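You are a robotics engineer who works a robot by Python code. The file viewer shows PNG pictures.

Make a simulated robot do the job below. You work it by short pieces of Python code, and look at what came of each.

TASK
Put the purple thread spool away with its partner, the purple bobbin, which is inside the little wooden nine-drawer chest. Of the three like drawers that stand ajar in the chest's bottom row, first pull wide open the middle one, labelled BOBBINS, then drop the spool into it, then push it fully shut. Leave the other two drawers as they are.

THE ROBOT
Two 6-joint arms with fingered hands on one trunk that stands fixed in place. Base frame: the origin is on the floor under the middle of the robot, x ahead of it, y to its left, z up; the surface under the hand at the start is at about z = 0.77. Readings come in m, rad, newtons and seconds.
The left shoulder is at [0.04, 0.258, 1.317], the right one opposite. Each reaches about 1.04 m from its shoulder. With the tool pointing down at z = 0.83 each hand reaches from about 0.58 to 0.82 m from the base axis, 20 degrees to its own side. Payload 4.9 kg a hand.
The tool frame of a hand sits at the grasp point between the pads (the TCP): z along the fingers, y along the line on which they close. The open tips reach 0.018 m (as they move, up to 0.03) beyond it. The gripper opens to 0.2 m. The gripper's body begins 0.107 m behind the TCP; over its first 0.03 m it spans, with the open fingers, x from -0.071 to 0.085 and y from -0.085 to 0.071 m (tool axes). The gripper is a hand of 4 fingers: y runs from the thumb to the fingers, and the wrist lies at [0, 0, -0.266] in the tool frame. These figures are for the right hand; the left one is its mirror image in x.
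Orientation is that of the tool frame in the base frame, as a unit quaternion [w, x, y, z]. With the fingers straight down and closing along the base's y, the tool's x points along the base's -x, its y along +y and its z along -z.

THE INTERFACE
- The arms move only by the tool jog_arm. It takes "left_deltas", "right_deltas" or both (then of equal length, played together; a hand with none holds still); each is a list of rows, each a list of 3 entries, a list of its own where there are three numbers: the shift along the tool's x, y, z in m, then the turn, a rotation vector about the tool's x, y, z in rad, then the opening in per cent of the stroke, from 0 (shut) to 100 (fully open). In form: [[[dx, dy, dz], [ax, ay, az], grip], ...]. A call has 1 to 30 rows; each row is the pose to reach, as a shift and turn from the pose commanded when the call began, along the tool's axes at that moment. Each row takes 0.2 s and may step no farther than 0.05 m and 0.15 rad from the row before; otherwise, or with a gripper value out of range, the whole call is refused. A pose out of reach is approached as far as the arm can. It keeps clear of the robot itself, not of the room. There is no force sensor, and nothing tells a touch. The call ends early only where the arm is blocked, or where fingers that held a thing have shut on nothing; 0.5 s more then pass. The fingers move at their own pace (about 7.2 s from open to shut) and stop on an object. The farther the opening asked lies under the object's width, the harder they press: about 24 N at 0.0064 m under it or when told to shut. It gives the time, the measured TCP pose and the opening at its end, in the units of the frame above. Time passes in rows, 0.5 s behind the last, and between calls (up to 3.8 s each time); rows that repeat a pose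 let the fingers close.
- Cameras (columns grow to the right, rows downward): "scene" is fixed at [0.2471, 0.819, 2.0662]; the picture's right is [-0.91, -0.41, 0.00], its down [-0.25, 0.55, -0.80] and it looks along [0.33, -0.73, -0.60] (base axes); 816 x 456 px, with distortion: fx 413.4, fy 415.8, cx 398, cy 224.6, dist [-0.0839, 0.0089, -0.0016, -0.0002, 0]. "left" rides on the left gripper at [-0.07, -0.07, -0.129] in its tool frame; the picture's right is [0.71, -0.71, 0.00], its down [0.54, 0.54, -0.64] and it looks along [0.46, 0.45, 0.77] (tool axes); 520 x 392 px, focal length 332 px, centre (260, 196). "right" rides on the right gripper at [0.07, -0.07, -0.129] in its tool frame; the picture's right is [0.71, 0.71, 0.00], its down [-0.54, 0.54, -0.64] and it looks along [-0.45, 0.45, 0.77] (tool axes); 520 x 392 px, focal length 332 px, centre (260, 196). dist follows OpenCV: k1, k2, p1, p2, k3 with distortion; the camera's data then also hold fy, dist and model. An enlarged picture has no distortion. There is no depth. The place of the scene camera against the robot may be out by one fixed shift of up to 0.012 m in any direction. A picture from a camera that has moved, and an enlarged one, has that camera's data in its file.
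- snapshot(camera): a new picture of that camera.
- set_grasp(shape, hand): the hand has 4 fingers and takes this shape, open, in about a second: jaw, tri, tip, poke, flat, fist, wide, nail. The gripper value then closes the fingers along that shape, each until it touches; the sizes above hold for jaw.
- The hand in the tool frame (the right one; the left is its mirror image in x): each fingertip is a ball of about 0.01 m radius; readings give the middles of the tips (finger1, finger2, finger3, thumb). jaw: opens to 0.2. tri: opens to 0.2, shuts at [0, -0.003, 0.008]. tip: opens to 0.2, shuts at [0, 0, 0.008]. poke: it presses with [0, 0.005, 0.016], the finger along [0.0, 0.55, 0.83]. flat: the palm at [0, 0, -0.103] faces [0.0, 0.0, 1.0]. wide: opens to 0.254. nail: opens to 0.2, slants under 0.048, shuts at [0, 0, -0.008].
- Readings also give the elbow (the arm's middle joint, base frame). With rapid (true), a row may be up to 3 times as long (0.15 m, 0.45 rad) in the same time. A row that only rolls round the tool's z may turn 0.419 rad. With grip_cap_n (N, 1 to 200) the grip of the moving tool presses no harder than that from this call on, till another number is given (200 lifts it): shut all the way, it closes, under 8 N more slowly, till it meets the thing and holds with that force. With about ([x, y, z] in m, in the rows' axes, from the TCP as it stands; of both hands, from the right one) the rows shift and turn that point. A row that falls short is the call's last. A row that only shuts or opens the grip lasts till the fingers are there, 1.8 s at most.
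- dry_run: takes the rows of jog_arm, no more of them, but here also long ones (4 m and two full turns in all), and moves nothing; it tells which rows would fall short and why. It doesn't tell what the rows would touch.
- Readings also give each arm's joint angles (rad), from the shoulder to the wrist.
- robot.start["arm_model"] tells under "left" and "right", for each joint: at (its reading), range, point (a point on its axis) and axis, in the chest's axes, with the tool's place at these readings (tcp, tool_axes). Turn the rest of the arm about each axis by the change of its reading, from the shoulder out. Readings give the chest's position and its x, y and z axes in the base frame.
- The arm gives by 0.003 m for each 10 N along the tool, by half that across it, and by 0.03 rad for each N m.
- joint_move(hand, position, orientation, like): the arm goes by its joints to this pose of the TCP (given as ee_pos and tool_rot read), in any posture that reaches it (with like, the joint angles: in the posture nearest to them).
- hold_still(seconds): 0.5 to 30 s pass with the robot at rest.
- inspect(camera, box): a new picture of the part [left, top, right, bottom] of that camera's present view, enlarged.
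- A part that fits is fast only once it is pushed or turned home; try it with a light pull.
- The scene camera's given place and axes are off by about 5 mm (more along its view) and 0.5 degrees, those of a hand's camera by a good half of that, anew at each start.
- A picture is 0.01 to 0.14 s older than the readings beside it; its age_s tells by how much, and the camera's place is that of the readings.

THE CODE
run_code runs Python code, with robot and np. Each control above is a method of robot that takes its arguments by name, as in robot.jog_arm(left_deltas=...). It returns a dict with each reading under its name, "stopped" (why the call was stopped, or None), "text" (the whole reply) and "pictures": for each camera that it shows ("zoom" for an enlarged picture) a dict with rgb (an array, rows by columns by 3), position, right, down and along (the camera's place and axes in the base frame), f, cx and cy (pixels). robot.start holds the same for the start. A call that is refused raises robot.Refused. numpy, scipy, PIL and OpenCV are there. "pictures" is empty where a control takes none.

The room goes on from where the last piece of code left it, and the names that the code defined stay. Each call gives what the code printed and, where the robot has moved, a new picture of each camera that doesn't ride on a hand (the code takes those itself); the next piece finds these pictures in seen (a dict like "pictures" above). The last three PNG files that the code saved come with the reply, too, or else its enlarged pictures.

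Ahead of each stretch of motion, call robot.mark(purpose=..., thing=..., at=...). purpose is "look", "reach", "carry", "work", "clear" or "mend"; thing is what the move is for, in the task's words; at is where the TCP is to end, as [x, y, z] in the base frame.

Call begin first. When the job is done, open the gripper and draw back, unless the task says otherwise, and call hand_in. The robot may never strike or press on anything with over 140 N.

Request:
begin()

```text
The code runs in /workdir/runs/start0.
clock: 0.0
left_ee_pos: [0.3401, 0.5664, 1.5586]
left_tool_rot: [0.001, 0.0, 1.0, 0.0]
left_gripper_width: 0.1996
left_shape: jaw
left_fingertips: [[-0.1098, -0.0005, 0.0071], [0.0007, 0.1098, 0.0075], [0.1096, 0.0007, 0.0079], [0.0002, -0.1099, 0.0081]]
left_joint angles: [0.209, 2.524, 0.0, 1.243, -1.918, 2.789, -3.011]
left_elbow: [0.007, 0.4739, 1.6181]
right_ee_pos: [0.433, -0.6628, 1.4059]
right_tool_rot: [0.0, 0.0, 1.0, 0.001]
right_gripper_width: 0.1998
right_shape: jaw
right_fingertips: [[0.1089, 0.0, 0.0077], [0.0004, 0.1084, 0.0087], [-0.1093, 0.0003, 0.0083], [-0.0002, -0.1104, 0.0078]]
right_joint angles: [0.017, 2.281, 0.0, 1.243, -1.707, 2.26, 0.501]
right_elbow: [0.0703, -0.541, 1.5607]
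chest position: [0.0004, 0.0001, 1.3169]
chest axes: [[1.0, 0.0, 0.0], [0.0, 1.0, 0.0], [0.0, 0.0, 1.0]]
at 0 s; pictures: scene
```

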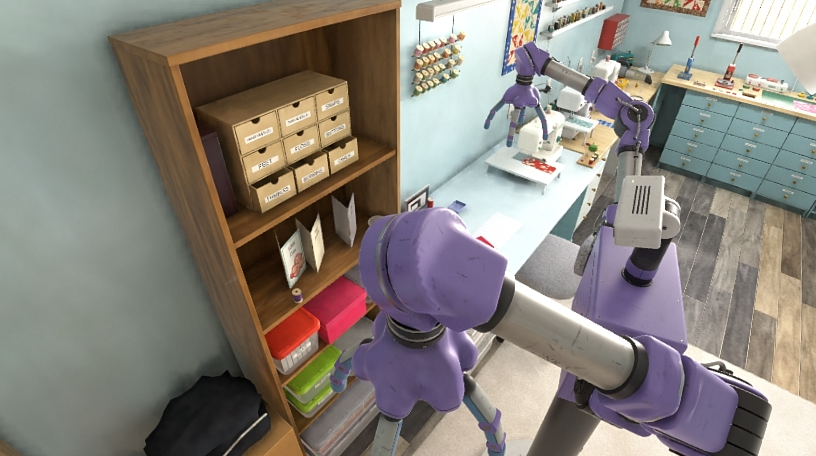

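```python
from PIL import Image
import json
print(robot.start.keys())
for k,v in robot.start.items():
    if k not in ('pictures','text'): print(k, v)
p=robot.start['pictures']['scene']
print({k:v for k,v in p.items() if k!='rgb'})
z1=robot.inspect(camera='scene',box=[190,60,400,230])
z2=robot.inspect(camera='scene',box=[240,190,380,330])
print(z1['text'])
print({k:v for k,v in z1['pictures']['zoom'].items() if k!='rgb'}, z1['pictures']['zoom']['rgb'].shape)
```

```text
dict_keys(['stopped', 'text', 'clock', 'left_ee_pos', 'left_tool_rot', 'left_gripper_width', 'left_shape', 'left_fingertips', 'left_joint angles', 'left_elbow', 'right_ee_pos', 'right_tool_rot', 'right_gripper_width', 'right_shape', 'right_fingertips', 'right_joint angles', 'right_elbow', 'chest position', 'chest axes', 'pictures', 'arm_model'])
stopped None
clock 0.0
left_ee_pos [0.3401, 0.5664, 1.5586]
left_tool_rot [0.001, 0.0, 1.0, 0.0]
left_gripper_width 0.1996
left_shape jaw
left_fingertips [[-0.1098, -0.0005, 0.0071], [0.0007, 0.1098, 0.0075], [0.1096, 0.0007, 0.0079], [0.0002, -0.1099, 0.0081]]
left_joint angles [0.209, 2.524, 0.0, 1.243, -1.918, 2.789, -3.011]
left_elbow [0.007, 0.4739, 1.6181]
right_ee_pos [0.433, -0.6628, 1.4059]
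right_tool_rot [0.0, 0.0, 1.0, 0.001]
right_gripper_width 0.1998
right_shape jaw
right_fingertips [[0.1089, 0.0, 0.0077], [0.0004, 0.1084, 0.0087], [-0.1093, 0.0003, 0.0083], [-0.0002, -0.1104, 0.0078]]
right_joint angles [0.017, 2.281, 0.0, 1.243, -1.707, 2.26, 0.501]
right_elbow [0.0703, -0.541, 1.5607]
chest position [0.0004, 0.0001, 1.3169]
chest axes [[1.0, 0.0, 0.0], [0.0, 1.0, 0.0], [0.0, 0.0, 1.0]]
arm_model {'left': {'at': [0.21031, 2.52392, 0.0, 1.24285, -1.91777, 2.78886, -3.00999], 'range': [[-1.15192, 2.96706], [-0.40143, 2.56563], [0.0, 0.0], [0.03491, 2.51327], [-2.86234, 2.86234], [-2.86234, 2.86234], [-3.00197, 3.00197]], 'point': [[0.04, 0.1816, 0.0], [0.04, 0.2581, 0.0], [0.021, 0.3229, 0.0893], [0.0086, 0.4742, 0.3044], [0.1039, 0.5159, 0.3847], [0.3395, 0.5663, 0.5076], [0.3396, 0.5664, 0.4526]], 'axis': [[0.0, -1.0, 0.0], [0.978, 0.0, 0.2087], [0.0, 0.0, 0.0], [0.1209, 0.8152, -0.5664], [-0.8711, -0.1865, -0.4543], [-0.8589, 0.1131, 0.4995], [-0.0009, -0.0005, 1.0]], 'slides': [False, False, False, False, False, False, False], 'tcp': [0.3398, 0.5665, 0.2419], 'tool_axes': [[-1.0, -0.0003, -0.0009], [-0.0003, 1.0, 0.0005], [0.0009, 0.0005, -1.0]]}, 'right': {'at': [0.01798, 2.28097, 0.0, 1.24215, -1.70763, 2.26055, 0.50126], 'range': [[-1.15192, 2.96706], [-0.40143, 2.56563], [0.0, 0.0], [0.03491, 2.51327], [-2.86234, 2.86234], [-2.86234, 2.86234], [-3.00197, 3.00197]], 'point': [[0.04, -0.1817, 0.0], [0.04, -0.2581, 0.0], [0.0387, -0.343, 0.073], [0.0684, -0.5411, 0.2438], [0.1774, -0.5958, 0.2928], [0.4324, -0.662, 0.3543], [0.4325, -0.662, 0.2993]], 'axis': [[0.0, -1.0, 0.0], [-0.9998, 0.0, -0.018], [0.0, 0.0, 0.0], [-0.0136, 0.6519, 0.7582], [0.9425, -0.2447, 0.2274], [0.7594, 0.4163, -0.5001], [0.0003, -0.0003, -1.0]], 'slides': [False, False, False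, False, False, False, False], 'tcp': [0.4325, -0.662, 0.0886], 'tool_axes': [[-1.0, -0.0004, -0.0003], [-0.0004, 1.0, -0.0003], [0.0003, -0.0003, -1.0]]}}
{'position': array([0.2471, 0.819 , 2.0662]), 'right': array([-0.9114, -0.4115,  0.    ]), 'down': array([-0.2488,  0.5509, -0.7966]), 'along': array([ 0.3278, -0.726 , -0.6045]), 'f': 413.4, 'cx': 398.0, 'cy': 224.6, 'fy': 415.8, 'dist': array([-0.0839,  0.0089, -0.0016, -0.0002,  0.    ]), 'model': 'radial', 'age_s': 0.059}
2.59 times; it has an f, cx and cy of its own
{'position': array([0.2471, 0.819 , 2.0662]), 'right': array([-0.9114, -0.4115,  0.    ]), 'down': array([-0.2488,  0.5509, -0.7966]), 'along': array([ 0.3278, -0.726 , -0.6045]), 'f': 1070.9, 'cx': 683.9, 'cy': 437.7, 'age_s': 0.059} (453, 816, 3)
at 0 s; pictures: 002_zoom.png, 003_zoom.png
```

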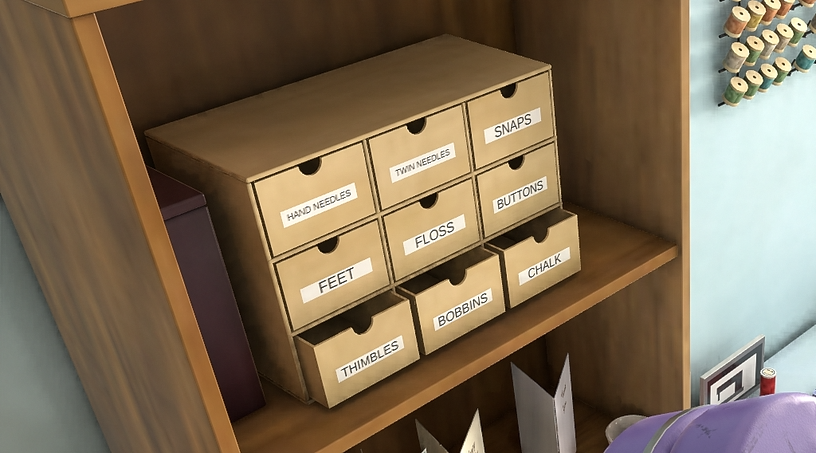

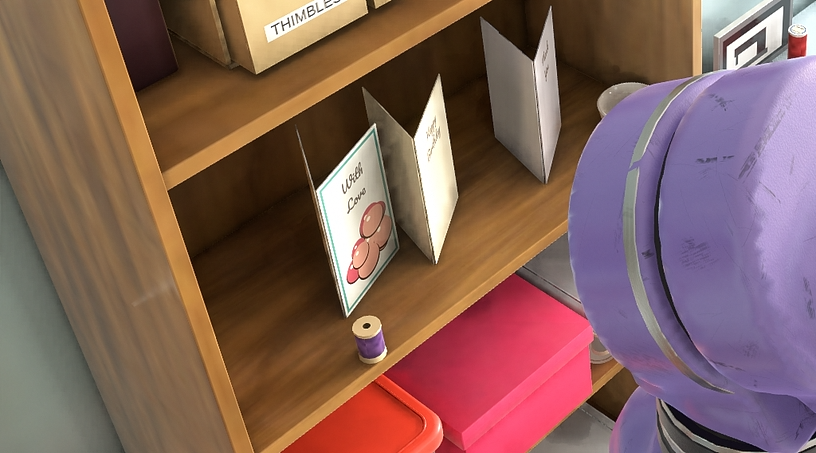

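```python
def save(p,name):
    Image.fromarray(np.asarray(p['rgb']).astype(np.uint8)).save(name)
sl=robot.snapshot(camera='left'); sr=robot.snapshot(camera='right')
print(sl['text'], sl['pictures'].keys())
L0=sl['pictures']['left']; R0=sr['pictures']['right']
save(L0,'L0.png'); save(R0,'R0.png')
for q in (L0,R0): print({k:v for k,v in q.items() if k!='rgb'})
```

```text
taken dict_keys(['left'])
{'position': array([0.4085, 0.4971, 1.6859]), 'right': array([-7.060e-01, -7.082e-01,  1.000e-04]), 'down': array([-0.543 ,  0.5414,  0.6418]), 'along': array([-0.4546,  0.4531, -0.7668]), 'f': 331.6, 'cx': 260.0, 'cy': 196.0, 'age_s': 0.047}
{'position': array([ 0.3625, -0.732 ,  1.5351]), 'right': array([-7.072e-01,  7.070e-01, -6.000e-04]), 'down': array([0.5419, 0.5425, 0.6418]), 'along': array([ 0.4541,  0.4536, -0.7668]), 'f': 331.6, 'cx': 260.0, 'cy': 196.0, 'age_s': 0.043}
at 0 s; pictures: L0.png, R0.png
```

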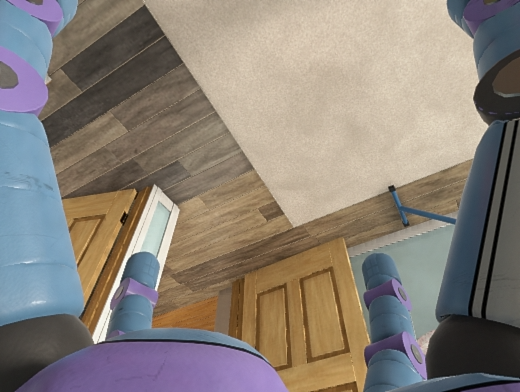

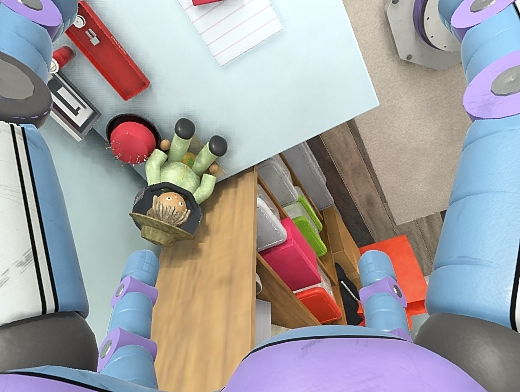

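```python
import cv2
def ray(p,u,v):
    f=p['f']; fy=p.get('fy',f)
    if 'dist' in p and p['dist'] is not None:
        K=np.array([[f,0,p['cx']],[0,fy,p['cy']],[0,0,1]])
        x,y=cv2.undistortPoints(np.array([[[u,v]]],float),K,np.array(p['dist']))[0,0]
    else:
        x=(u-p['cx'])/f; y=(v-p['cy'])/fy
    d=np.array(p['right'])*x+np.array(p['down'])*y+np.array(p['along'])
    return np.array(p['position']),d/np.linalg.norm(d)
def proj(p,X):
    X=np.asarray(X,float)-p['position']
    z=X@p['along']; x=X@p['right']/z; y=X@p['down']/z
    if 'dist' in p and p['dist'] is not None:
        k1,k2,p1,p2,k3=p['dist']; r2=x*x+y*y; s=1+k1*r2+k2*r2*r2+k3*r2**3
        x,y=x*s+2*p1*x*y+p2*(r2+2*x*x), y*s+p1*(r2+2*y*y)+2*p2*x*y
    return np.array([p['f']*x+p['cx'], p.get('fy',p['f'])*y+p['cy']]).T
def hit(p,u,v,ax,val):
    o,d=ray(p,u,v); return o+d*(val-o[ax])/d[ax]
def tri(obs):
    A=np.zeros((3,3));b=np.zeros(3)
    for p,u,v in obs:
        o,d=ray(p,u,v); M=np.eye(3)-np.outer(d,d); A+=M; b+=M@o
    X=np.linalg.solve(A,b)
    return X,[np.round(proj(p,X)-[u,v],1) for p,u,v in obs]
def zoom(cam,box,name=None):
    z=robot.inspect(camera=cam,box=box)['pictures']['zoom']
    if name: save(z,name)
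    return z
Z1=z1['pictures']['zoom'];Z2=z2['pictures']['zoom']
Z3=zoom('scene',[245,135,365,215],'Z3.png')
Z4=zoom('right',[220,130,400,340],'Z4.png')
Z5=zoom('scene',[255,270,375,420],'Z5.png')
for q in (Z3,Z4,Z5): print({k:v for k,v in q.items() if k!='rgb'},q['rgb'].shape)
```

```text
{'position': array([0.2471, 0.819 , 2.0662]), 'right': array([-0.9114, -0.4115,  0.    ]), 'down': array([-0.2488,  0.5509, -0.7966]), 'along': array([ 0.3278, -0.726 , -0.6045]), 'f': 2316.9, 'cx': 935.5, 'cy': 506.0, 'age_s': 0.059} (453, 816, 3)
{'position': array([ 0.3625, -0.732 ,  1.5351]), 'right': array([-7.072e-01,  7.070e-01, -6.000e-04]), 'down': array([0.5419, 0.5425, 0.6418]), 'along': array([ 0.4541,  0.4536, -0.7668]), 'f': 619.0, 'cx': 166.7, 'cy': 123.2, 'age_s': 0.043} (392, 520, 3)
{'position': array([0.2471, 0.819 , 2.0662]), 'right': array([-0.9114, -0.4115,  0.    ]), 'down': array([-0.2488,  0.5509, -0.7966]), 'along': array([ 0.3278, -0.726 , -0.6045]), 'f': 1203.8, 'cx': 656.1, 'cy': -131.7, 'age_s': 0.059} (453, 816, 3)
at 0 s; pictures: Z3.png, Z4.png, Z5.png
```

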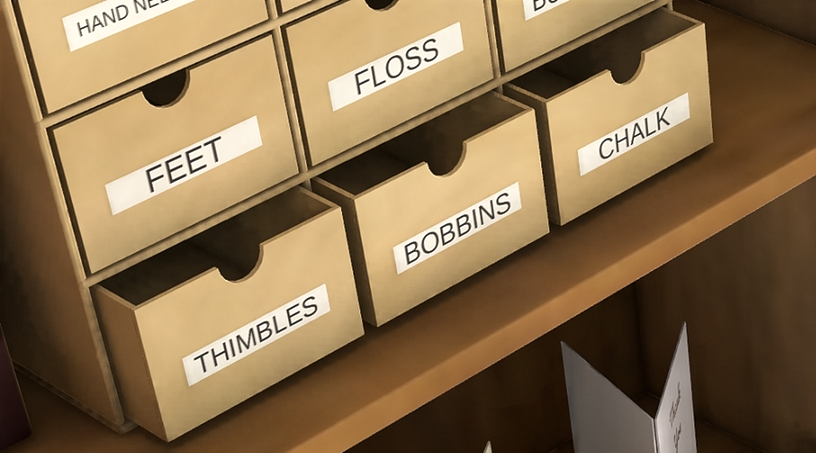

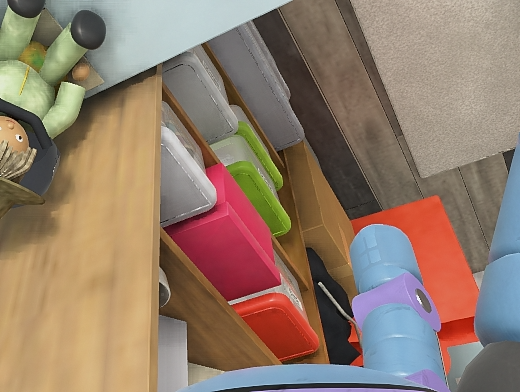

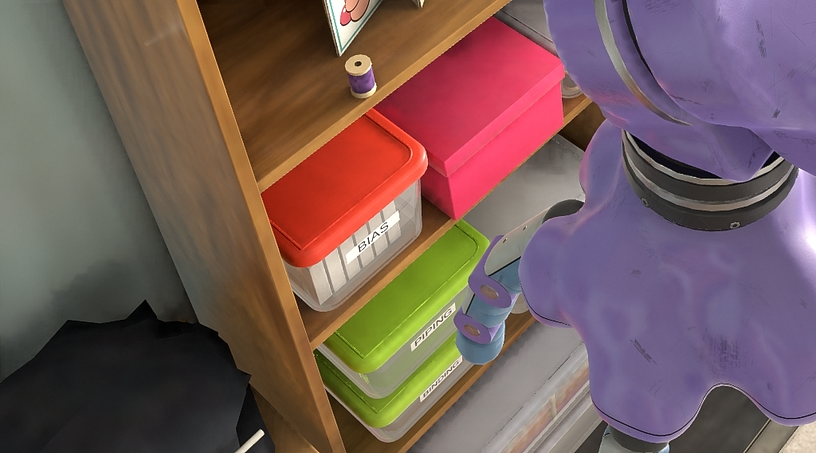

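```python
np.set_printoptions(precision=4,suppress=True)
# vertical edge: right side panel front (outer edge)
def line2d(p,u,v):
    o,d=ray(p,u,v); return o[:2],d[:2]/np.linalg.norm(d[:2])
for uv in [(690,20),(690,380),(681,20),(682,380)]: print(line2d(Z1,*uv))
for uv in [(157,70),(150,380),(162,70),(158,380)]: print(line2d(Z4,*uv))
def inter(a,b):
    t=np.linalg.solve(np.array([a[1],-b[1]]).T,b[0]-a[0]); return a[0]+a[1]*t[0]
print(inter(line2d(Z1,690,200),line2d(Z4,154,220)), inter(line2d(Z1,681,200),line2d(Z4,160,220)))
# shelf edge direction
for z in (1.3,):
    a=hit(Z1,677,246,2,z); b=hit(Z2,163,175,2,z); print(a,b,(b-a)/np.linalg.norm(b-a))
    a=hit(Z1,551,65,2,z); b=hit(Z1,247,179,2,z); print(a,b,(b-a)/np.linalg.norm(b-a))
    a=hit(Z3,705,23,2,z); b=hit(Z3,135,309,2,z); print(a,b,(b-a)/np.linalg.norm(b-a))
```

```text
(array([0.2471, 0.819 ]), array([ 0.4065, -0.9137]))
(array([0.2471, 0.819 ]), array([ 0.4052, -0.9142]))
(array([0.2471, 0.819 ]), array([ 0.4139, -0.9103]))
(array([0.2471, 0.819 ]), array([ 0.4135, -0.9105]))
(array([ 0.3625, -0.732 ]), array([0.7265, 0.6871]))
(array([ 0.3625, -0.732 ]), array([0.7268, 0.6868]))
(array([ 0.3625, -0.732 ]), array([0.7168, 0.6972]))
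(array([ 0.3625, -0.732 ]), array([0.7175, 0.6965]))
[ 0.7662 -0.3497] [ 0.7719 -0.3344]
[ 0.8745 -0.5445  1.3   ] [1.0595 0.1829 1.3   ] [0.2465 0.9691 0.    ]
[ 1.4821 -1.2101  1.3   ] [ 1.6598 -0.4662  1.3   ] [0.2323 0.9726 0.    ]
[ 1.0691 -0.5789  1.3   ] [ 1.1947 -0.0812  1.3   ] [0.2448 0.9696 0.    ]
at 0 s; pictures: none, as the robot has not moved
```

```python
th=np.arctan2(0.244,0.970)
U=np.array([np.sin(th),np.cos(th),0]); N=np.array([np.cos(th),-np.sin(th),0]); Zv=np.array([0,0,1.])
O=np.array([0.767,-0.3497,0])
def B(X): X=np.asarray(X)-O; return np.array([X@N,X@U,X@Zv]).T
def W(n,u,z): return O+n*N+u*U+z*Zv
def hitn(p,u,v,n):
    o,d=ray(p,u,v); t=(n-(o-O)@N)/(d@N); return o+d*t
S0=robot.start['pictures']['scene']
print('chest shelf top edge',B(hitn(Z1,677,246,0)),B(hitn(Z2,163,175,0)), 'bottom', B(hitn(Z1,677,257,0)),B(hitn(Z2,168,189,0)))
print('spool shelf',B(hitn(Z5,256,181,0)),B(hitn(Z5,490,2,0)), B(hitn(Z5,261,192,0)))
print('top',B(hitn(S0,168,57,0)),B(hitn(S0,179,66,0)),B(hitn(S0,398,8,0)))
print('next',B(hitn(Z5,306,342,0)))
```

```text
chest shelf top edge [-0.      0.0259  1.4235] [-0.      0.6561  1.4249] bottom [0.     0.026  1.4077] [-0.      0.6557  1.4107]
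spool shelf [-0.      0.6531  1.0926] [-0.      0.3236  1.0919] [0.     0.6516 1.0738]
top [-0.      0.6763  1.8727] [-0.      0.661   1.8528] [0.     0.0114 1.8607]
next [-0.      0.6538  0.8062]
at 0 s; pictures: none, as the robot has not moved
```

```python
c=B(hit(Z3,122,432,2,1.424)); print('chest bottom left front',c)
nf=c[0]
print('top left',B(hitn(Z1,247,179,nf)),'top right',B(hitn(Z1,551,65,nf)))
zt=B(hitn(Z1,247,179,nf))[2]
print('back top',B(hit(Z1,145,131,2,zt)),B(hit(Z1,446,35,2,zt)))
a=B(hitn(Z3,91,288,nf)); print('thimbles top at chest',a)
a2=B(hitn(Z3,311,180,nf)); print('bobbins top left at chest',a2)
print('bobbins top right at chest',B(hitn(Z3,493,91,nf)))
zd=a2[2]
for nm,uv in dict(tl=(135,309),tr=(341,207),bl=(354,200),br=(535,109),cl=(546,102),cr=(705,24)).items(): print(nm,B(hit(Z3,*uv,2,zd)))
nd=B(hit(Z3,354,200,2,zd))[0]
for nm,uv in dict(bbl=(377,326),bbr=(550,231),nl=(427,163),nr=(466,143),nb=(447,175)).items(): print(nm,B(hitn(Z3,*uv,nd)))
Z6=zoom('scene',[275,280,325,310],'Z6.png')
Z7=zoom('scene',[290,145,340,195],'Z7.png')
for q in (Z6,Z7): print({k:v for k,v in q.items() if k!='rgb'},q['rgb'].shape)
```

```text
chest bottom left front [0.0781 0.5396 1.424 ]
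top left [0.0781 0.5419 1.6714] top right [0.0781 0.1526 1.6736]
back top [0.2563 0.5377 1.6714] [0.2597 0.1468 1.6714]
thimbles top at chest [0.0781 0.5365 1.5033]
bobbins top left at chest [0.0781 0.4086 1.5035]
bobbins top right at chest [0.0781 0.2874 1.5035]
tl [0.0469 0.5352 1.5035]
tr [0.0457 0.4169 1.5035]
bl [0.0461 0.4085 1.5035]
br [0.0461 0.2878 1.5035]
cl [0.0473 0.2788 1.5035]
cr [0.0457 0.1591 1.5035]
bbl [0.0461 0.4078 1.4305]
bbr [0.0461 0.2872 1.4303]
nl [0.0461 0.3616 1.5037]
nr [0.0461 0.3356 1.5039]
nb [0.0461 0.3504 1.492 ]
{'position': array([0.2471, 0.819 , 2.0662]), 'right': array([-0.9114, -0.4115,  0.    ]), 'down': array([-0.2488,  0.5509, -0.7966]), 'along': array([ 0.3278, -0.726 , -0.6045]), 'f': 5632.3, 'cx': 1754.9, 'cy': -737.1, 'age_s': 0.059} (453, 816, 3)
{'position': array([0.2471, 0.819 , 2.0662]), 'right': array([-0.9114, -0.4115,  0.    ]), 'down': array([-0.2488,  0.5509, -0.7966]), 'along': array([ 0.3278, -0.726 , -0.6045]), 'f': 3723.4, 'cx': 1159.8, 'cy': 718.0, 'age_s': 0.059} (453, 816, 3)
at 0 s; pictures: Z6.png, Z7.png
```

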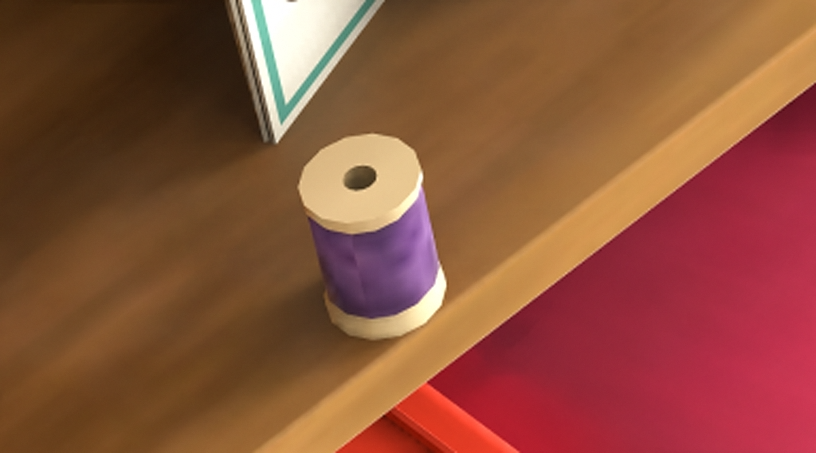

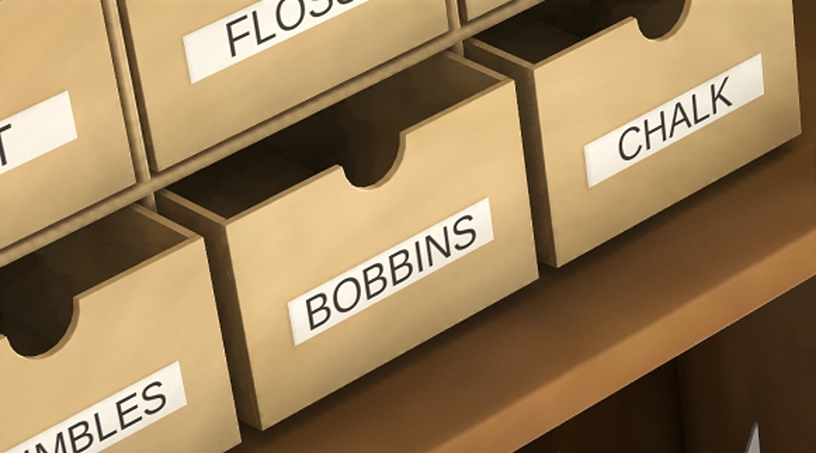

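```python
zs=1.092
print('shelf edge',B(hit(Z6,255,452,2,zs)),B(hit(Z6,815,28,2,zs)))
b=B(hit(Z6,386,292,2,zs)); print('spool base centre',b, 'front bottom',B(hit(Z6,390,338,2,zs)))
t=B(hitn(Z6,360,178,b[0])); print('top',t)
print('top l/r',B(hit(Z6,299,188,2,t[2])),B(hit(Z6,421,168,2,t[2])))
cs=B(hit(Z6,271,142,2,zs)); print('card spine',cs,'top',B(hitn(Z2,316,191,cs[0])))
print('card right end',B(hit(Z2,399,245,2,zs)))
ct=B(hitn(Z2,316,191,cs[0]))[2]
print('card top ends',B(hit(Z2,375,124,2,ct)),B(hit(Z2,297,128,2,ct)))
print('card2 spine',B(hit(Z2,435,264,2,zs)))
from scipy.spatial.transform import Rotation as Rot
from scipy.optimize import least_squares
AM=robot.start['arm_model']; CH=np.array(robot.start['chest position'])
def fk(h,q,pts=False):
    m=AM[h]; R=np.eye(3); t=np.zeros(3); P=[]
    for i in range(7):
        a=np.array(m['axis'][i]); p=np.array(m['point'][i])
        P.append(R@p+t+CH)
        if np.linalg.norm(a)<.5: continue
        Ri=Rot.from_rotvec(a/np.linalg.norm(a)*(q[i]-m['at'][i])).as_matrix()
        t=t+R@(p-Ri@p); R=R@Ri
    X=R@np.array(m['tcp'])+t+CH; RR=R@np.array(m['tool_axes']).T
    return (X,RR,P) if pts else (X,RR)
IDX=[0,1,3,4,5,6]
def ik(h,X,R,q0):
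    rg=np.array(AM[h]['range'])[IDX]
    def f(v):
        q=np.zeros(7);q[IDX]=v; x,r=fk(h,q)
        return np.r_[x-X,0.3*Rot.from_matrix(r@R.T).as_rotvec()]
    v0=np.clip(np.array(q0)[IDX],rg[:,0]+1e-4,rg[:,1]-1e-4)
    s=least_squares(f,v0,bounds=(rg[:,0],rg[:,1])); q=np.zeros(7);q[IDX]=s.x
    return q,np.linalg.norm(s.fun)
def ori(pitch,roll=0,yaw=0):
    p=np.radians(pitch); F=Rot.from_rotvec(Zv*np.radians(yaw)).apply(N)
    z=F*np.cos(p)-Zv*np.sin(p); y=-F*np.sin(p)-Zv*np.cos(p); x=np.cross(y,z)
    return np.array([x,y,z]).T@Rot.from_rotvec([0,0,np.radians(roll)]).as_matrix()
def allik(h,X,R,n=25):
    rg=np.array(AM[h]['range']); out=[]
    rs=np.random.RandomState(0)
    for i in range(n):
        q,e=ik(h,X,R,rs.uniform(rg[:,0],rg[:,1]))
        if e<1e-4 and not any(np.abs(q-o).max()<.02 for o in out): out.append(q)
    return out
for h in ('left','right'):
    print(h,AM[h]['at'])
    for nm,X,R in [('hook',W(.064,.348,1.495),ori(42)),('pulled',W(-.04,.348,1.495),ori(42)),('spool-45',W(.02,.53,1.115),ori(60,-45)),('spool+45',W(.02,.53,1.115),ori(60,45))]:
        for q in allik(h,X,R): print(' ',nm,q,'elbow',fk(h,q,True)[2][3])
```

```text
shelf edge [-0.0021  0.5544  1.092 ] [-0.0037  0.3832  1.092 ]
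spool base centre [0.0118 0.5045 1.092 ] front bottom [0.0003 0.5132 1.092 ]
top [0.0118 0.5049 1.13  ]
top l/r [0.0202 0.5155 1.13  ] [0.0034 0.4943 1.13  ]
card spine [0.0699 0.49   1.092 ] top [0.0699 0.4911 1.2607]
card right end [0.1087 0.3848 1.092 ]
card top ends [0.1056 0.3891 1.2607] [0.1612 0.4414 1.2607]
card2 spine [0.0565 0.3809 1.092 ]
left [0.21031, 2.52392, 0.0, 1.24285, -1.91777, 2.78886, -3.00999]
  pulled [ 1.5974 -0.3455  0.      0.9617  0.6696 -2.1354 -2.3411] elbow [0.3905 0.1318 1.359 ]
  pulled [ 1.597  -0.3455  0.      0.9623  2.3354  2.1357 -0.6752] elbow [0.3906 0.1318 1.3589]
  spool-45 [ 1.2623 -0.0942  0.      0.6678  2.6793  1.697   0.1107] elbow [0.4044 0.2231 1.2353]
  spool-45 [ 1.263  -0.0942  0.      0.6668  0.5701 -1.6964 -1.9986] elbow [0.4044 0.2231 1.2356]
  spool+45 [ 1.2629 -0.0942  0.      0.6669  0.5702 -1.6965  2.7139] elbow [0.4044 0.2231 1.2356]
  spool+45 [ 1.2622 -0.0942  0.      0.6679  2.6793  1.697  -1.4601] elbow [0.4043 0.2231 1.2353]
right [0.01798, 2.28097, 0.0, 1.24215, -1.70763, 2.26055, 0.50126]
at 0 s; pictures: none, as the robot has not moved
```

```python
qL=np.array([1.6,-.3,0,.96,2.3,2.1,-.6]); qL2=np.array([1.6,-.3,0,.96,.67,-2.1,-2.3])
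for pitch in (30,40,50):
  for yaw in (-10,-20,-30):
    s=''
    for n in (.064,-.05):
        q,e=ik('left',W(n,.348,1.495),ori(pitch,0,yaw),qL); s+=f' {np.round(q,2)} {e:.3f}'
    print(pitch,yaw,s)
print('right')
for pitch in (30,40):
  for yaw in (20,30,40):
    print(pitch,yaw,[np.round(q,2) for q in allik('right',W(.064,.348,1.495),ori(pitch,0,yaw),10)],[np.round(q,2) for q in allik('right',W(-.05,.348,1.495),ori(pitch,0,yaw),10)])
X0,R0_=fk('left',AM['left']['at'])
print(allik('left',X0,R0_,40))
X0,R0_=fk('right',AM['right']['at'])
print(allik('right',X0,R0_,40))
```

```text
30 -10  [ 1.68 -0.27  0.    0.61  2.86  1.48 -0.52] 0.003 [ 1.39 -0.33  0.    1.29  2.53  2.02 -0.77] 0.000
30 -20  [ 1.6  -0.27  0.    0.77  2.86  1.6  -0.68] 0.037 [ 1.41 -0.25  0.    1.25  2.75  2.02 -0.87] 0.000
30 -30  [ 1.56 -0.26  0.    0.85  2.86  1.71 -0.83] 0.072 [ 1.43 -0.21  0.    1.2   2.86  2.07 -0.99] 0.017
40 -10  [ 1.86 -0.27  0.    0.33  2.86  1.51 -0.53] 0.021 [ 1.54 -0.3   0.    1.07  2.47  2.17 -0.83] 0.000
40 -20  [ 1.75 -0.25  0.    0.53  2.86  1.66 -0.72] 0.041 [ 1.56 -0.24  0.    1.02  2.66  2.16 -0.94] 0.000
40 -30  [ 1.7  -0.24  0.    0.64  2.86  1.77 -0.89] 0.068 [ 1.6  -0.18  0.    0.93  2.84  2.15 -1.07] 0.000
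50 -10  [ 1.95 -0.26  0.    0.18  2.86  1.57 -0.56] 0.051 [ 1.73 -0.28  0.    0.75  2.48  2.22 -0.85] 0.000
50 -20  [ 1.87 -0.25  0.    0.33  2.86  1.69 -0.76] 0.060 [ 1.75 -0.23  0.    0.69  2.63  2.2  -0.98] 0.000
50 -30  [ 1.82 -0.23  0.    0.44  2.86  1.8  -0.94] 0.075 [ 1.81 -0.19  0.    0.57  2.79  2.16 -1.12] 0.000
right
30 20 [array([ 1.63, -0.3 ,  0.  ,  0.72,  0.29, -1.57, -2.52])] []
30 30 [array([ 1.62, -0.25,  0.  ,  0.75,  0.5 , -1.57, -2.69])] [array([ 1.38, -0.39,  0.  ,  1.3 ,  0.54, -2.01, -2.49])]
30 40 [array([ 1.64, -0.19,  0.  ,  0.7 ,  0.7 , -1.56, -2.87])] []
40 20 [] []
40 30 [] []
40 40 [] []
[array([ 0.2101,  2.524 ,  0.    ,  1.2427, -2.6024, -2.7887,  2.5884])]
[array([ 0.018 ,  2.281 ,  0.    ,  1.2422, -1.7076,  2.2605,  0.5013])]
at 0 s; pictures: none, as the robot has not moved
```

```python
for pitch in (30,35,40):
  for yaw in (0,-10,-20):
    s=''
    for n,z in ((.064,1.49),(.064,1.525),(-.06,1.49)):
        q,e=ik('left',W(n,.348,z),ori(pitch,0,yaw),qL2); s+=f' {np.round(q[IDX],2)} {e:.3f}'
    print(pitch,yaw,s)
print('drop')
for pitch in (40,50,60,70):
  for yaw in (-10,-25,-40):
    s=''
    for n,z in ((.0,1.55),(.0,1.49)):
        q,e=ik('left',W(n,.348,z),ori(pitch,-45,yaw),qL2); s+=f' {np.round(q[IDX],2)} {e:.3f}'
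    print(pitch,yaw,s)
qs=np.array(AM['left']['at'])
qe,e=ik('left',W(-.15,.42,1.55),ori(33,0,-10),qL2); print(qe,e)
for t in np.linspace(0,1,11):
    X,R,P=fk('left',qs+(qe-qs)*t,True); print(round(t,1),B(X),R[:,2],B(P[5]))
```

```text
30 0  [ 1.68 -0.33  0.61  0.37 -1.47 -2.63] 0.000 [ 1.85 -0.31  0.38  0.39 -1.38 -2.65] 0.000 [ 1.36 -0.4   1.34  0.53 -2.05 -2.46] 0.005
30 -10  [ 1.68 -0.27  0.6   0.58 -1.47 -2.82] 0.000 [ 1.86 -0.26  0.36  0.59 -1.37 -2.86] 0.000 [ 1.36 -0.33  1.34  0.74 -2.06 -2.55] 0.000
30 -20  [ 1.71 -0.22  0.54  0.78 -1.47 -3.  ] 0.004 [ 1.81 -0.21  0.43  0.78 -1.44 -3.  ] 0.011 [ 1.38 -0.25  1.3   0.97 -2.06 -2.64] 0.000
35 0  [ 1.94 -0.31  0.17  0.41 -1.33 -2.67] 0.000 [ 1.97 -0.3   0.17  0.42 -1.35 -2.67] 0.012 [ 1.43 -0.39  1.25  0.59 -2.14 -2.39] 0.000
35 -10  [ 1.93 -0.26  0.17  0.59 -1.33 -2.89] 0.001 [ 1.97 -0.25  0.17  0.61 -1.35 -2.88] 0.013 [ 1.43 -0.32  1.25  0.81 -2.15 -2.48] 0.000
35 -20  [ 1.82 -0.22  0.36  0.78 -1.47 -3.  ] 0.011 [ 1.89 -0.22  0.3   0.78 -1.45 -3.  ] 0.021 [ 1.45 -0.25  1.2   1.01 -2.14 -2.59] 0.000
40 0  [ 1.94 -0.3   0.17  0.45 -1.41 -2.65] 0.016 [ 1.98 -0.3   0.17  0.46 -1.42 -2.64] 0.028 [ 1.51 -0.37  1.13  0.68 -2.22 -2.32] 0.000
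40 -10  [ 1.94 -0.26  0.17  0.61 -1.41 -2.85] 0.017 [ 1.98 -0.26  0.17  0.62 -1.42 -2.84] 0.029 [ 1.51 -0.31  1.13  0.87 -2.22 -2.43] 0.000
40 -20  [ 1.89 -0.22  0.24  0.77 -1.48 -3.  ] 0.023 [ 1.95 -0.22  0.21  0.78 -1.47 -3.  ] 0.035 [ 1.52 -0.24  1.09  1.05 -2.21 -2.54] 0.000
drop
40 -10  [ 1.92 -0.25  0.41  0.74 -1.75 -1.89] 0.000 [ 1.66 -0.28  0.78  0.73 -1.9  -1.82] 0.000
40 -25  [ 2.03 -0.18  0.17  0.95 -1.65 -2.24] 0.006 [ 1.72 -0.2   0.64  0.98 -1.87 -2.08] 0.000
40 -40  [ 2.01 -0.13  0.17  1.17 -1.72 -2.45] 0.026 [ 1.94 -0.14  0.17  1.16 -1.71 -2.49] 0.005
50 -10  [ 2.06 -0.25  0.17  0.76 -1.75 -1.9 ] 0.030 [ 2.   -0.26  0.17  0.74 -1.74 -1.92] 0.006
50 -25  [ 2.05 -0.2   0.17  0.94 -1.78 -2.15] 0.037 [ 1.99 -0.21  0.17  0.92 -1.77 -2.17] 0.015
50 -40  [ 2.03 -0.16  0.17  1.12 -1.84 -2.37] 0.054 [ 1.97 -0.16  0.17  1.1  -1.83 -2.4 ] 0.032
60 -10  [ 2.07 -0.26  0.17  0.81 -1.89 -1.83] 0.064 [ 2.01 -0.27  0.17  0.78 -1.88 -1.84] 0.041
60 -25  [ 2.06 -0.22  0.17  0.95 -1.91 -2.07] 0.070 [ 2.   -0.23  0.17  0.92 -1.9  -2.09] 0.047
60 -40  [ 2.05 -0.19  0.17  1.08 -1.96 -2.29] 0.082 [ 1.98 -0.19  0.17  1.06 -1.95 -2.32] 0.059
70 -10  [ 2.07 -0.26  0.17  0.87 -2.04 -1.76] 0.098 [ 2.01 -0.27  0.17  0.84 -2.02 -1.77] 0.075
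70 -25  [ 2.07 -0.23  0.17  0.96 -2.05 -1.99] 0.102 [ 2.   -0.24  0.17  0.94 -2.04 -2.01] 0.079
70 -40  [ 2.06 -0.21  0.17  1.06 -2.08 -2.22] 0.110 [ 2.   -0.22  0.17  1.03 -2.07 -2.24] 0.088
[ 1.4672 -0.1649  0.      1.473   1.2531 -2.5595 -2.1822] 5.455379733990614e-14
0.0 [-0.6374  0.7845  1.5588] [ 0.0009  0.0005 -1.    ] [-0.6377  0.7842  1.8245]
0.1 [-0.5988  0.8615  1.5126] [ 0.3207 -0.1214 -0.9394] [-0.6894  0.8719  1.7622]
0.2 [-0.5058  0.8975  1.5127] [ 0.6935 -0.3221 -0.6444] [-0.7055  0.9355  1.6838]
0.3 [-0.4263  0.9161  1.5789] [ 0.8929 -0.4393 -0.0988] [-0.6848  0.9714  1.6051]
0.4 [-0.3963  0.9581  1.6599] [ 0.8456 -0.2876  0.4497] [-0.6328  0.9773  1.5403]
0.5 [-0.3814  1.024   1.684 ] [0.7172 0.0975 0.69  ] [-0.5599  0.9523  1.5006]
0.6 [-0.323   1.0573  1.6343] [0.7206 0.4393 0.5364] [-0.4801  0.8973  1.4918]
0.7 [-0.2163  0.9923  1.5599] [0.8657 0.47   0.1719] [-0.4088  0.815   1.5143]
0.8 [-0.1233  0.8213  1.5166] [ 0.9667  0.1887 -0.173 ] [-0.3601  0.71    1.5626]
0.9 [-0.1032  0.6063  1.5182] [ 0.8988 -0.1575 -0.409 ] [-0.345   0.5886  1.627 ]
1.0 [-0.15  0.42  1.55] [ 0.7655 -0.3427 -0.5446] [-0.3695  0.4586  1.6947]
at 0 s; pictures: none, as the robot has not moved
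```

```python
def quat(R):
    q=Rot.from_matrix(R).as_quat(); return [float(q[3]),float(q[0]),float(q[1]),float(q[2])]
def mat(q): return Rot.from_quat([q[1],q[2],q[3],q[0]]).as_matrix()
def show(r):
    print('stopped',r['stopped'],'t',r['clock'],'B',B(r['left_ee_pos']),'w',r['left_gripper_width'],'q',r['left_joint angles'])
    print('tips',r['left_fingertips'])
P1=W(-.17,.40,1.57); R1=ori(30,0,-5)
q1,e=ik('left',P1,R1,qL2); print(q1,e)
robot.mark(purpose='reach',thing='BOBBINS drawer',at=[float(v) for v in W(.064,.348,1.49)])
r=robot.set_grasp(shape='poke',hand='left'); show(r)
try:
    r=robot.joint_move(hand='left',position=[float(v) for v in P1],orientation=quat(R1),like=[float(v) for v in q1]); show(r); print(r['text'])
    L1=robot.snapshot(camera='left')['pictures']['left']; save(L1,'L1.png')
except robot.Refused as ex: print('refused',ex)
```

```text
[ 1.4662 -0.253   0.      1.5547  1.1378 -2.6127 -2.1056] 2.389414105255707e-08
stopped None t 1.6 B [-0.6374  0.7843  1.5586] w 0.0 q [0.209, 2.524, 0.0, 1.243, -1.918, 2.789, -3.011]
tips [[-0.0333, 0.0004, -0.0369], [0.0, 0.0318, -0.0372], [0.0327, 0.0007, -0.0371], [-0.0009, 0.0034, 0.0059]]
refused it found no way there; nothing moved
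at 2 s; pictures: scene
```

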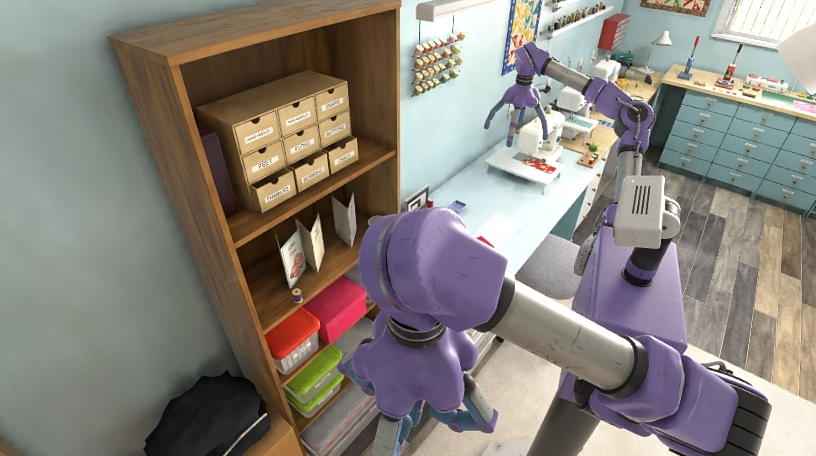

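```python
last=r
qs=np.array(r['left_joint angles'])
P1=W(-.10,.365,1.56); R1=ori(29,0,-5)
q1,e=ik('left',P1,R1,qL2); print(q1,e)
K=30
rg=np.array(AM['left']['range'])[IDX]
tt=np.linspace(0,1,K+1)
nb=6
basis=np.array([np.sin(np.pi*(k+1)*tt) for k in range(nb)]).T
def path(c):
    Q=qs+(q1-qs)*tt[:,None]; Q[:,IDX]+=basis@c.reshape(nb,6); return Q
def cost(c):
    Q=path(c); F=[fk('left',q) for q in Q]
    X=np.array([f[0] for f in F]); Rs=Rot.from_matrix([f[1] for f in F])
    dR=(Rs[1:]*Rs[:-1].inv()).as_rotvec()
    lim=np.maximum(0,rg[:,0]+.06-Q[2:,IDX])+np.maximum(0,Q[2:,IDX]-rg[:,1]+.06)
    return np.r_[np.diff(X,axis=0).ravel(),.3*dR.ravel(),.15*np.diff(Q,axis=0).ravel(),lim.ravel()*2]
s=least_squares(cost,np.zeros(nb*6),max_nfev=25)
Q=path(s.x)
pv=None
for q in Q:
    X,R,P=fk('left',q,True)
    st=(np.linalg.norm(X-pv[0]),Rot.from_matrix(R@pv[1].T).magnitude()) if pv else (0,0)
    pv=(X,R); print(np.round(q[IDX],2),np.round(X,2),np.round(R[:,2],2),'wr',np.round(P[5],2),'el',np.round(P[3],2),np.round(st,3))
```

```text
[ 1.4819 -0.3194  0.      1.3589  0.7951 -2.2291 -2.3785] 7.75154741347799e-09
[ 0.21  2.52  1.24 -1.92  2.79 -3.01] [0.34 0.57 1.56] [-0.  0. -1.] wr [0.34 0.57 1.82] el [0.01 0.47 1.62] [0 0]
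[ 0.2   2.5   1.24 -1.72  2.66 -2.87] [0.36 0.55 1.55] [ 0.05 -0.08 -1.  ] wr [0.34 0.58 1.82] el [0.01 0.48 1.62] [0.023 0.101]
[ 0.2   2.48  1.24 -1.53  2.53 -2.73] [0.38 0.54 1.55] [ 0.11 -0.17 -0.98] wr [0.35 0.59 1.81] el [0.01 0.49 1.61] [0.025 0.108]
[ 0.2   2.45  1.25 -1.35  2.39 -2.6 ] [0.4  0.53 1.54] [ 0.18 -0.26 -0.95] wr [0.35 0.6  1.79] el [0.02 0.5  1.61] [0.026 0.111]
[ 0.2   2.42  1.28 -1.19  2.25 -2.48] [0.42 0.51 1.54] [ 0.24 -0.34 -0.91] wr [0.36 0.6  1.78] el [0.02 0.51 1.6 ] [0.027 0.112]
[ 0.21  2.38  1.31 -1.04  2.1  -2.37] [0.44 0.49 1.53] [ 0.3  -0.42 -0.86] wr [0.37 0.61 1.76] el [0.02 0.51 1.59] [0.028 0.112]
[ 0.21  2.34  1.36 -0.9   1.95 -2.28] [0.47 0.48 1.53] [ 0.35 -0.5  -0.79] wr [0.37 0.61 1.74] el [0.02 0.53 1.58] [0.029 0.112]
[ 0.21  2.3   1.4  -0.77  1.8  -2.2 ] [0.49 0.46 1.52] [ 0.4  -0.56 -0.72] wr [0.38 0.61 1.71] el [0.02 0.54 1.57] [0.03  0.114]
[ 0.21  2.26  1.45 -0.65  1.64 -2.13] [0.52 0.44 1.52] [ 0.46 -0.62 -0.64] wr [0.39 0.61 1.69] el [0.02 0.55 1.56] [0.03  0.116]
[ 0.21  2.22  1.51 -0.53  1.47 -2.08] [0.54 0.42 1.51] [ 0.5  -0.67 -0.54] wr [0.41 0.6  1.66] el [0.03 0.56 1.54] [0.03  0.118]
[ 0.2   2.18  1.56 -0.41  1.31 -2.04] [0.56 0.41 1.51] [ 0.55 -0.71 -0.44] wr [0.42 0.59 1.63] el [0.03 0.57 1.53] [0.03  0.119]
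[ 0.19  2.13  1.63 -0.28  1.13 -2.02] [0.58 0.39 1.51] [ 0.59 -0.73 -0.33] wr [0.43 0.58 1.6 ] el [0.04 0.57 1.52] [0.028 0.119]
[ 0.18  2.08  1.7  -0.15  0.95 -2.03] [0.6  0.37 1.5 ] [ 0.63 -0.74 -0.23] wr [0.43 0.57 1.56] el [0.04 0.58 1.5 ] [0.026 0.119]
[ 0.17  2.03  1.78 -0.01  0.77 -2.05] [0.62 0.35 1.5 ] [ 0.68 -0.73 -0.12] wr [0.44 0.55 1.53] el [0.04 0.59 1.49] [0.023 0.119]
[ 0.18  1.96  1.88  0.13  0.57 -2.09] [0.63 0.34 1.49] [ 0.72 -0.7  -0.02] wr [0.44 0.52 1.5 ] el [0.05 0.6  1.46] [0.02  0.118]
[ 0.19  1.87  1.97  0.28  0.38 -2.16] [0.63 0.32 1.49] [ 0.76 -0.65  0.07] wr [0.43 0.5  1.47] el [0.05 0.61 1.43] [0.016 0.116]
[ 0.22  1.75  2.06  0.43  0.18 -2.24] [0.63 0.31 1.48] [ 0.8  -0.59  0.14] wr [0.42 0.47 1.44] el [0.06 0.63 1.39] [0.012 0.111]
[ 0.27  1.61  2.14  0.58 -0.03 -2.33] [0.63 0.3  1.48] [ 0.83 -0.52  0.19] wr [0.41 0.44 1.43] el [0.07 0.63 1.34] [0.01  0.102]
[ 0.32  1.45  2.21  0.71 -0.24 -2.42] [0.63 0.3  1.47] [ 0.86 -0.46  0.21] wr [0.4  0.42 1.42] el [0.09 0.63 1.28] [0.008 0.089]
[ 0.39  1.26  2.25  0.84 -0.46 -2.51] [0.63 0.29 1.47] [ 0.88 -0.42  0.22] wr [0.39 0.4  1.41] el [0.11 0.61 1.22] [0.007 0.073]
[ 0.47  1.05  2.27  0.94 -0.68 -2.59] [0.63 0.28 1.47] [ 0.9  -0.39  0.21] wr [0.39 0.38 1.42] el [0.15 0.58 1.17] [0.01  0.059]
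[ 0.56  0.84  2.26  1.01 -0.91 -2.65] [0.64 0.27 1.48] [ 0.91 -0.37  0.19] wr [0.4  0.37 1.43] el [0.2  0.54 1.12] [0.015 0.05 ]
[ 0.65  0.63  2.23  1.05 -1.13 -2.69] [0.65 0.25 1.48] [ 0.92 -0.37  0.15] wr [0.41 0.35 1.44] el [0.25 0.48 1.1 ] [0.021 0.05 ]
[ 0.76  0.44  2.17  1.07 -1.35 -2.7 ] [0.67 0.23 1.49] [ 0.92 -0.37  0.1 ] wr [0.42 0.33 1.46] el [0.3  0.42 1.09] [0.027 0.057]
[ 0.86  0.26  2.1   1.05 -1.55 -2.69] [0.69 0.21 1.5 ] [ 0.92 -0.38  0.04] wr [0.44 0.31 1.49] el [0.33 0.36 1.11] [0.031 0.069]
[ 0.97  0.11  2.01  1.02 -1.74 -2.67] [0.71 0.18 1.51] [ 0.92 -0.38 -0.04] wr [0.46 0.28 1.52] el [0.36 0.3  1.13] [0.034 0.081]
[ 1.07 -0.01  1.91  0.98 -1.89 -2.62] [0.72 0.15 1.52] [ 0.92 -0.38 -0.13] wr [0.48 0.25 1.56] el [0.38 0.25 1.17] [0.035 0.09 ]
[ 1.18 -0.11  1.79  0.93 -2.01 -2.57] [0.74 0.12 1.53] [ 0.9  -0.37 -0.22] wr [0.5  0.22 1.59] el [0.4  0.22 1.21] [0.035 0.095]
[ 1.28 -0.19  1.65  0.89 -2.1  -2.51] [0.75 0.09 1.54] [ 0.88 -0.35 -0.31] wr [0.51 0.19 1.63] el [0.4  0.19 1.24] [0.035 0.097]
[ 1.38 -0.26  1.51  0.84 -2.17 -2.44] [0.76 0.06 1.55] [ 0.86 -0.32 -0.4 ] wr [0.53 0.15 1.66] el [0.4  0.16 1.28] [0.034 0.096]
[ 1.48 -0.32  1.36  0.8  -2.23 -2.38] [0.76 0.03 1.56] [ 0.83 -0.29 -0.48] wr [0.54 0.1  1.69] el [0.4  0.14 1.32] [0.034 0.096]
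at 2 s; pictures: none, as the robot has not moved
```

```python
cmdX=np.array(last['left_ee_pos']); cmdR=mat(last['left_tool_rot'])
def rows_of(poses,X0=None,R0=None):
    X0=cmdX if X0 is None else X0; R0=cmdR if R0 is None else R0
    return [[[float(v) for v in R0.T@(X-X0)],[float(v) for v in Rot.from_matrix(R0.T@R).as_rotvec()],float(g)] for X,R,g in poses]
poses=[(*fk('left',q),0) for q in Q[1:]]
rows=rows_of(poses)
print([round(np.linalg.norm(r_[1]),2) for r_ in rows])
d=robot.dry_run(left_deltas=rows); print(d)
```

```text
[np.float64(0.1), np.float64(0.21), np.float64(0.32), np.float64(0.43), np.float64(0.54), np.float64(0.65), np.float64(0.77), np.float64(0.88), np.float64(1.0), np.float64(1.12), np.float64(1.23), np.float64(1.35), np.float64(1.46), np.float64(1.57), np.float64(1.67), np.float64(1.76), np.float64(1.84), np.float64(1.9), np.float64(1.94), np.float64(1.96), np.float64(1.97), np.float64(1.95), np.float64(1.93), np.float64(1.88), np.float64(1.83), np.float64(1.78), np.float64(1.73), np.float64(1.67), np.float64(1.63), np.float64(1.59)]
{'stopped': None, 'text': 'every row is in reach\nleft fingertips at the last pose, as now bent (base frame): [[0.739, 0.071, 1.578], [0.714, 0.045, 1.55], [0.717, 0.008, 1.578], [0.762, 0.028, 1.554]]', 'every row is in reach': '', 'left fingertips at the last pose, as now bent (base frame)': [[0.739, 0.071, 1.578], [0.714, 0.045, 1.55], [0.717, 0.008, 1.578], [0.762, 0.028, 1.554]], 'pictures': {}}
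at 2 s; pictures: scene
```

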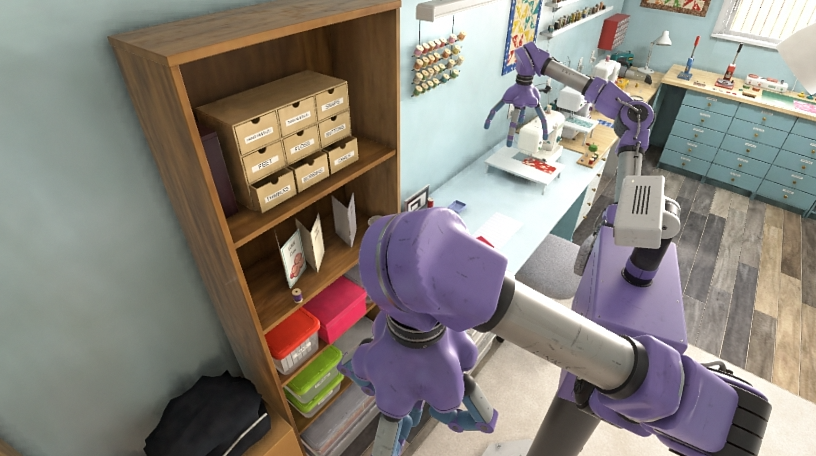

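```python
def go(poses,**kw):
    global cmdX,cmdR,last
    r=robot.jog_arm(left_deltas=rows_of(poses),**kw)
    last=r
    if r['stopped'] is None: cmdX,cmdR=np.array(poses[-1][0]),np.array(poses[-1][1])
    else:
        print(r['text']); cmdX=np.array(r['left_ee_pos']); cmdR=mat(r['left_tool_rot'])
    show(r); print('err',np.array(r['left_ee_pos'])-poses[-1][0],Rot.from_matrix(mat(r['left_tool_rot'])@poses[-1][1].T).as_rotvec())
    return r
def snap(name):
    p=robot.snapshot(camera='left')['pictures']['left']
    Image.fromarray(np.asarray(p['rgb']).astype(np.uint8)).resize((1040,784),Image.LANCZOS).save(name); return p
r=go(poses); print(r['text'])
L1=snap('L1.png')
```

```text
stopped None t 9.2 B [-0.101   0.3691  1.5609] w 0.0 q [1.484, -0.312, 0.0, 1.358, 0.805, -2.234, -2.381]
tips [[-0.0344, -0.0006, -0.0386], [-0.0001, 0.0341, -0.0393], [0.0337, -0.0002, -0.0394], [-0.001, 0.0006, 0.0072]]
err [0.     0.0042 0.0009] [ 0.0044  0.0018 -0.0036]
clock: 9.2
left_ee_pos: [0.7591, 0.0329, 1.5609]
left_tool_rot: [0.294, -0.498, 0.704, -0.412]
left_gripper_width: 0.0
left_shape: poke
left_fingertips: [[-0.0344, -0.0006, -0.0386], [-0.0001, 0.0341, -0.0393], [0.0337, -0.0002, -0.0394], [-0.001, 0.0006, 0.0072]]
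left_joint angles: [1.484, -0.312, 0.0, 1.358, 0.805, -2.234, -2.381]
left_elbow: [0.3955, 0.1432, 1.3153]
right_ee_pos: [0.4331, -0.6627, 1.4059]
right_tool_rot: [0.0, 0.0, 1.0, 0.001]
right_gripper_width: 0.1998
right_shape: jaw
right_fingertips: [[0.1089, 0.0, 0.0077], [0.0004, 0.1084, 0.0087], [-0.1093, 0.0003, 0.0083], [-0.0002, -0.1104, 0.0078]]
right_joint angles: [0.017, 2.281, 0.0, 1.243, -1.707, 2.26, 0.501]
right_elbow: [0.0703, -0.541, 1.5607]
left joints allow a turn about the tool's z of: [0.524, -5.236]
chest position: [0.0005, 0.0002, 1.3169]
chest axes: [[1.0, 0.0, -0.0001], [0.0, 1.0, -0.0001], [0.0001, 0.0001, 1.0]]
at 9 s; pictures: scene, L1.png
```

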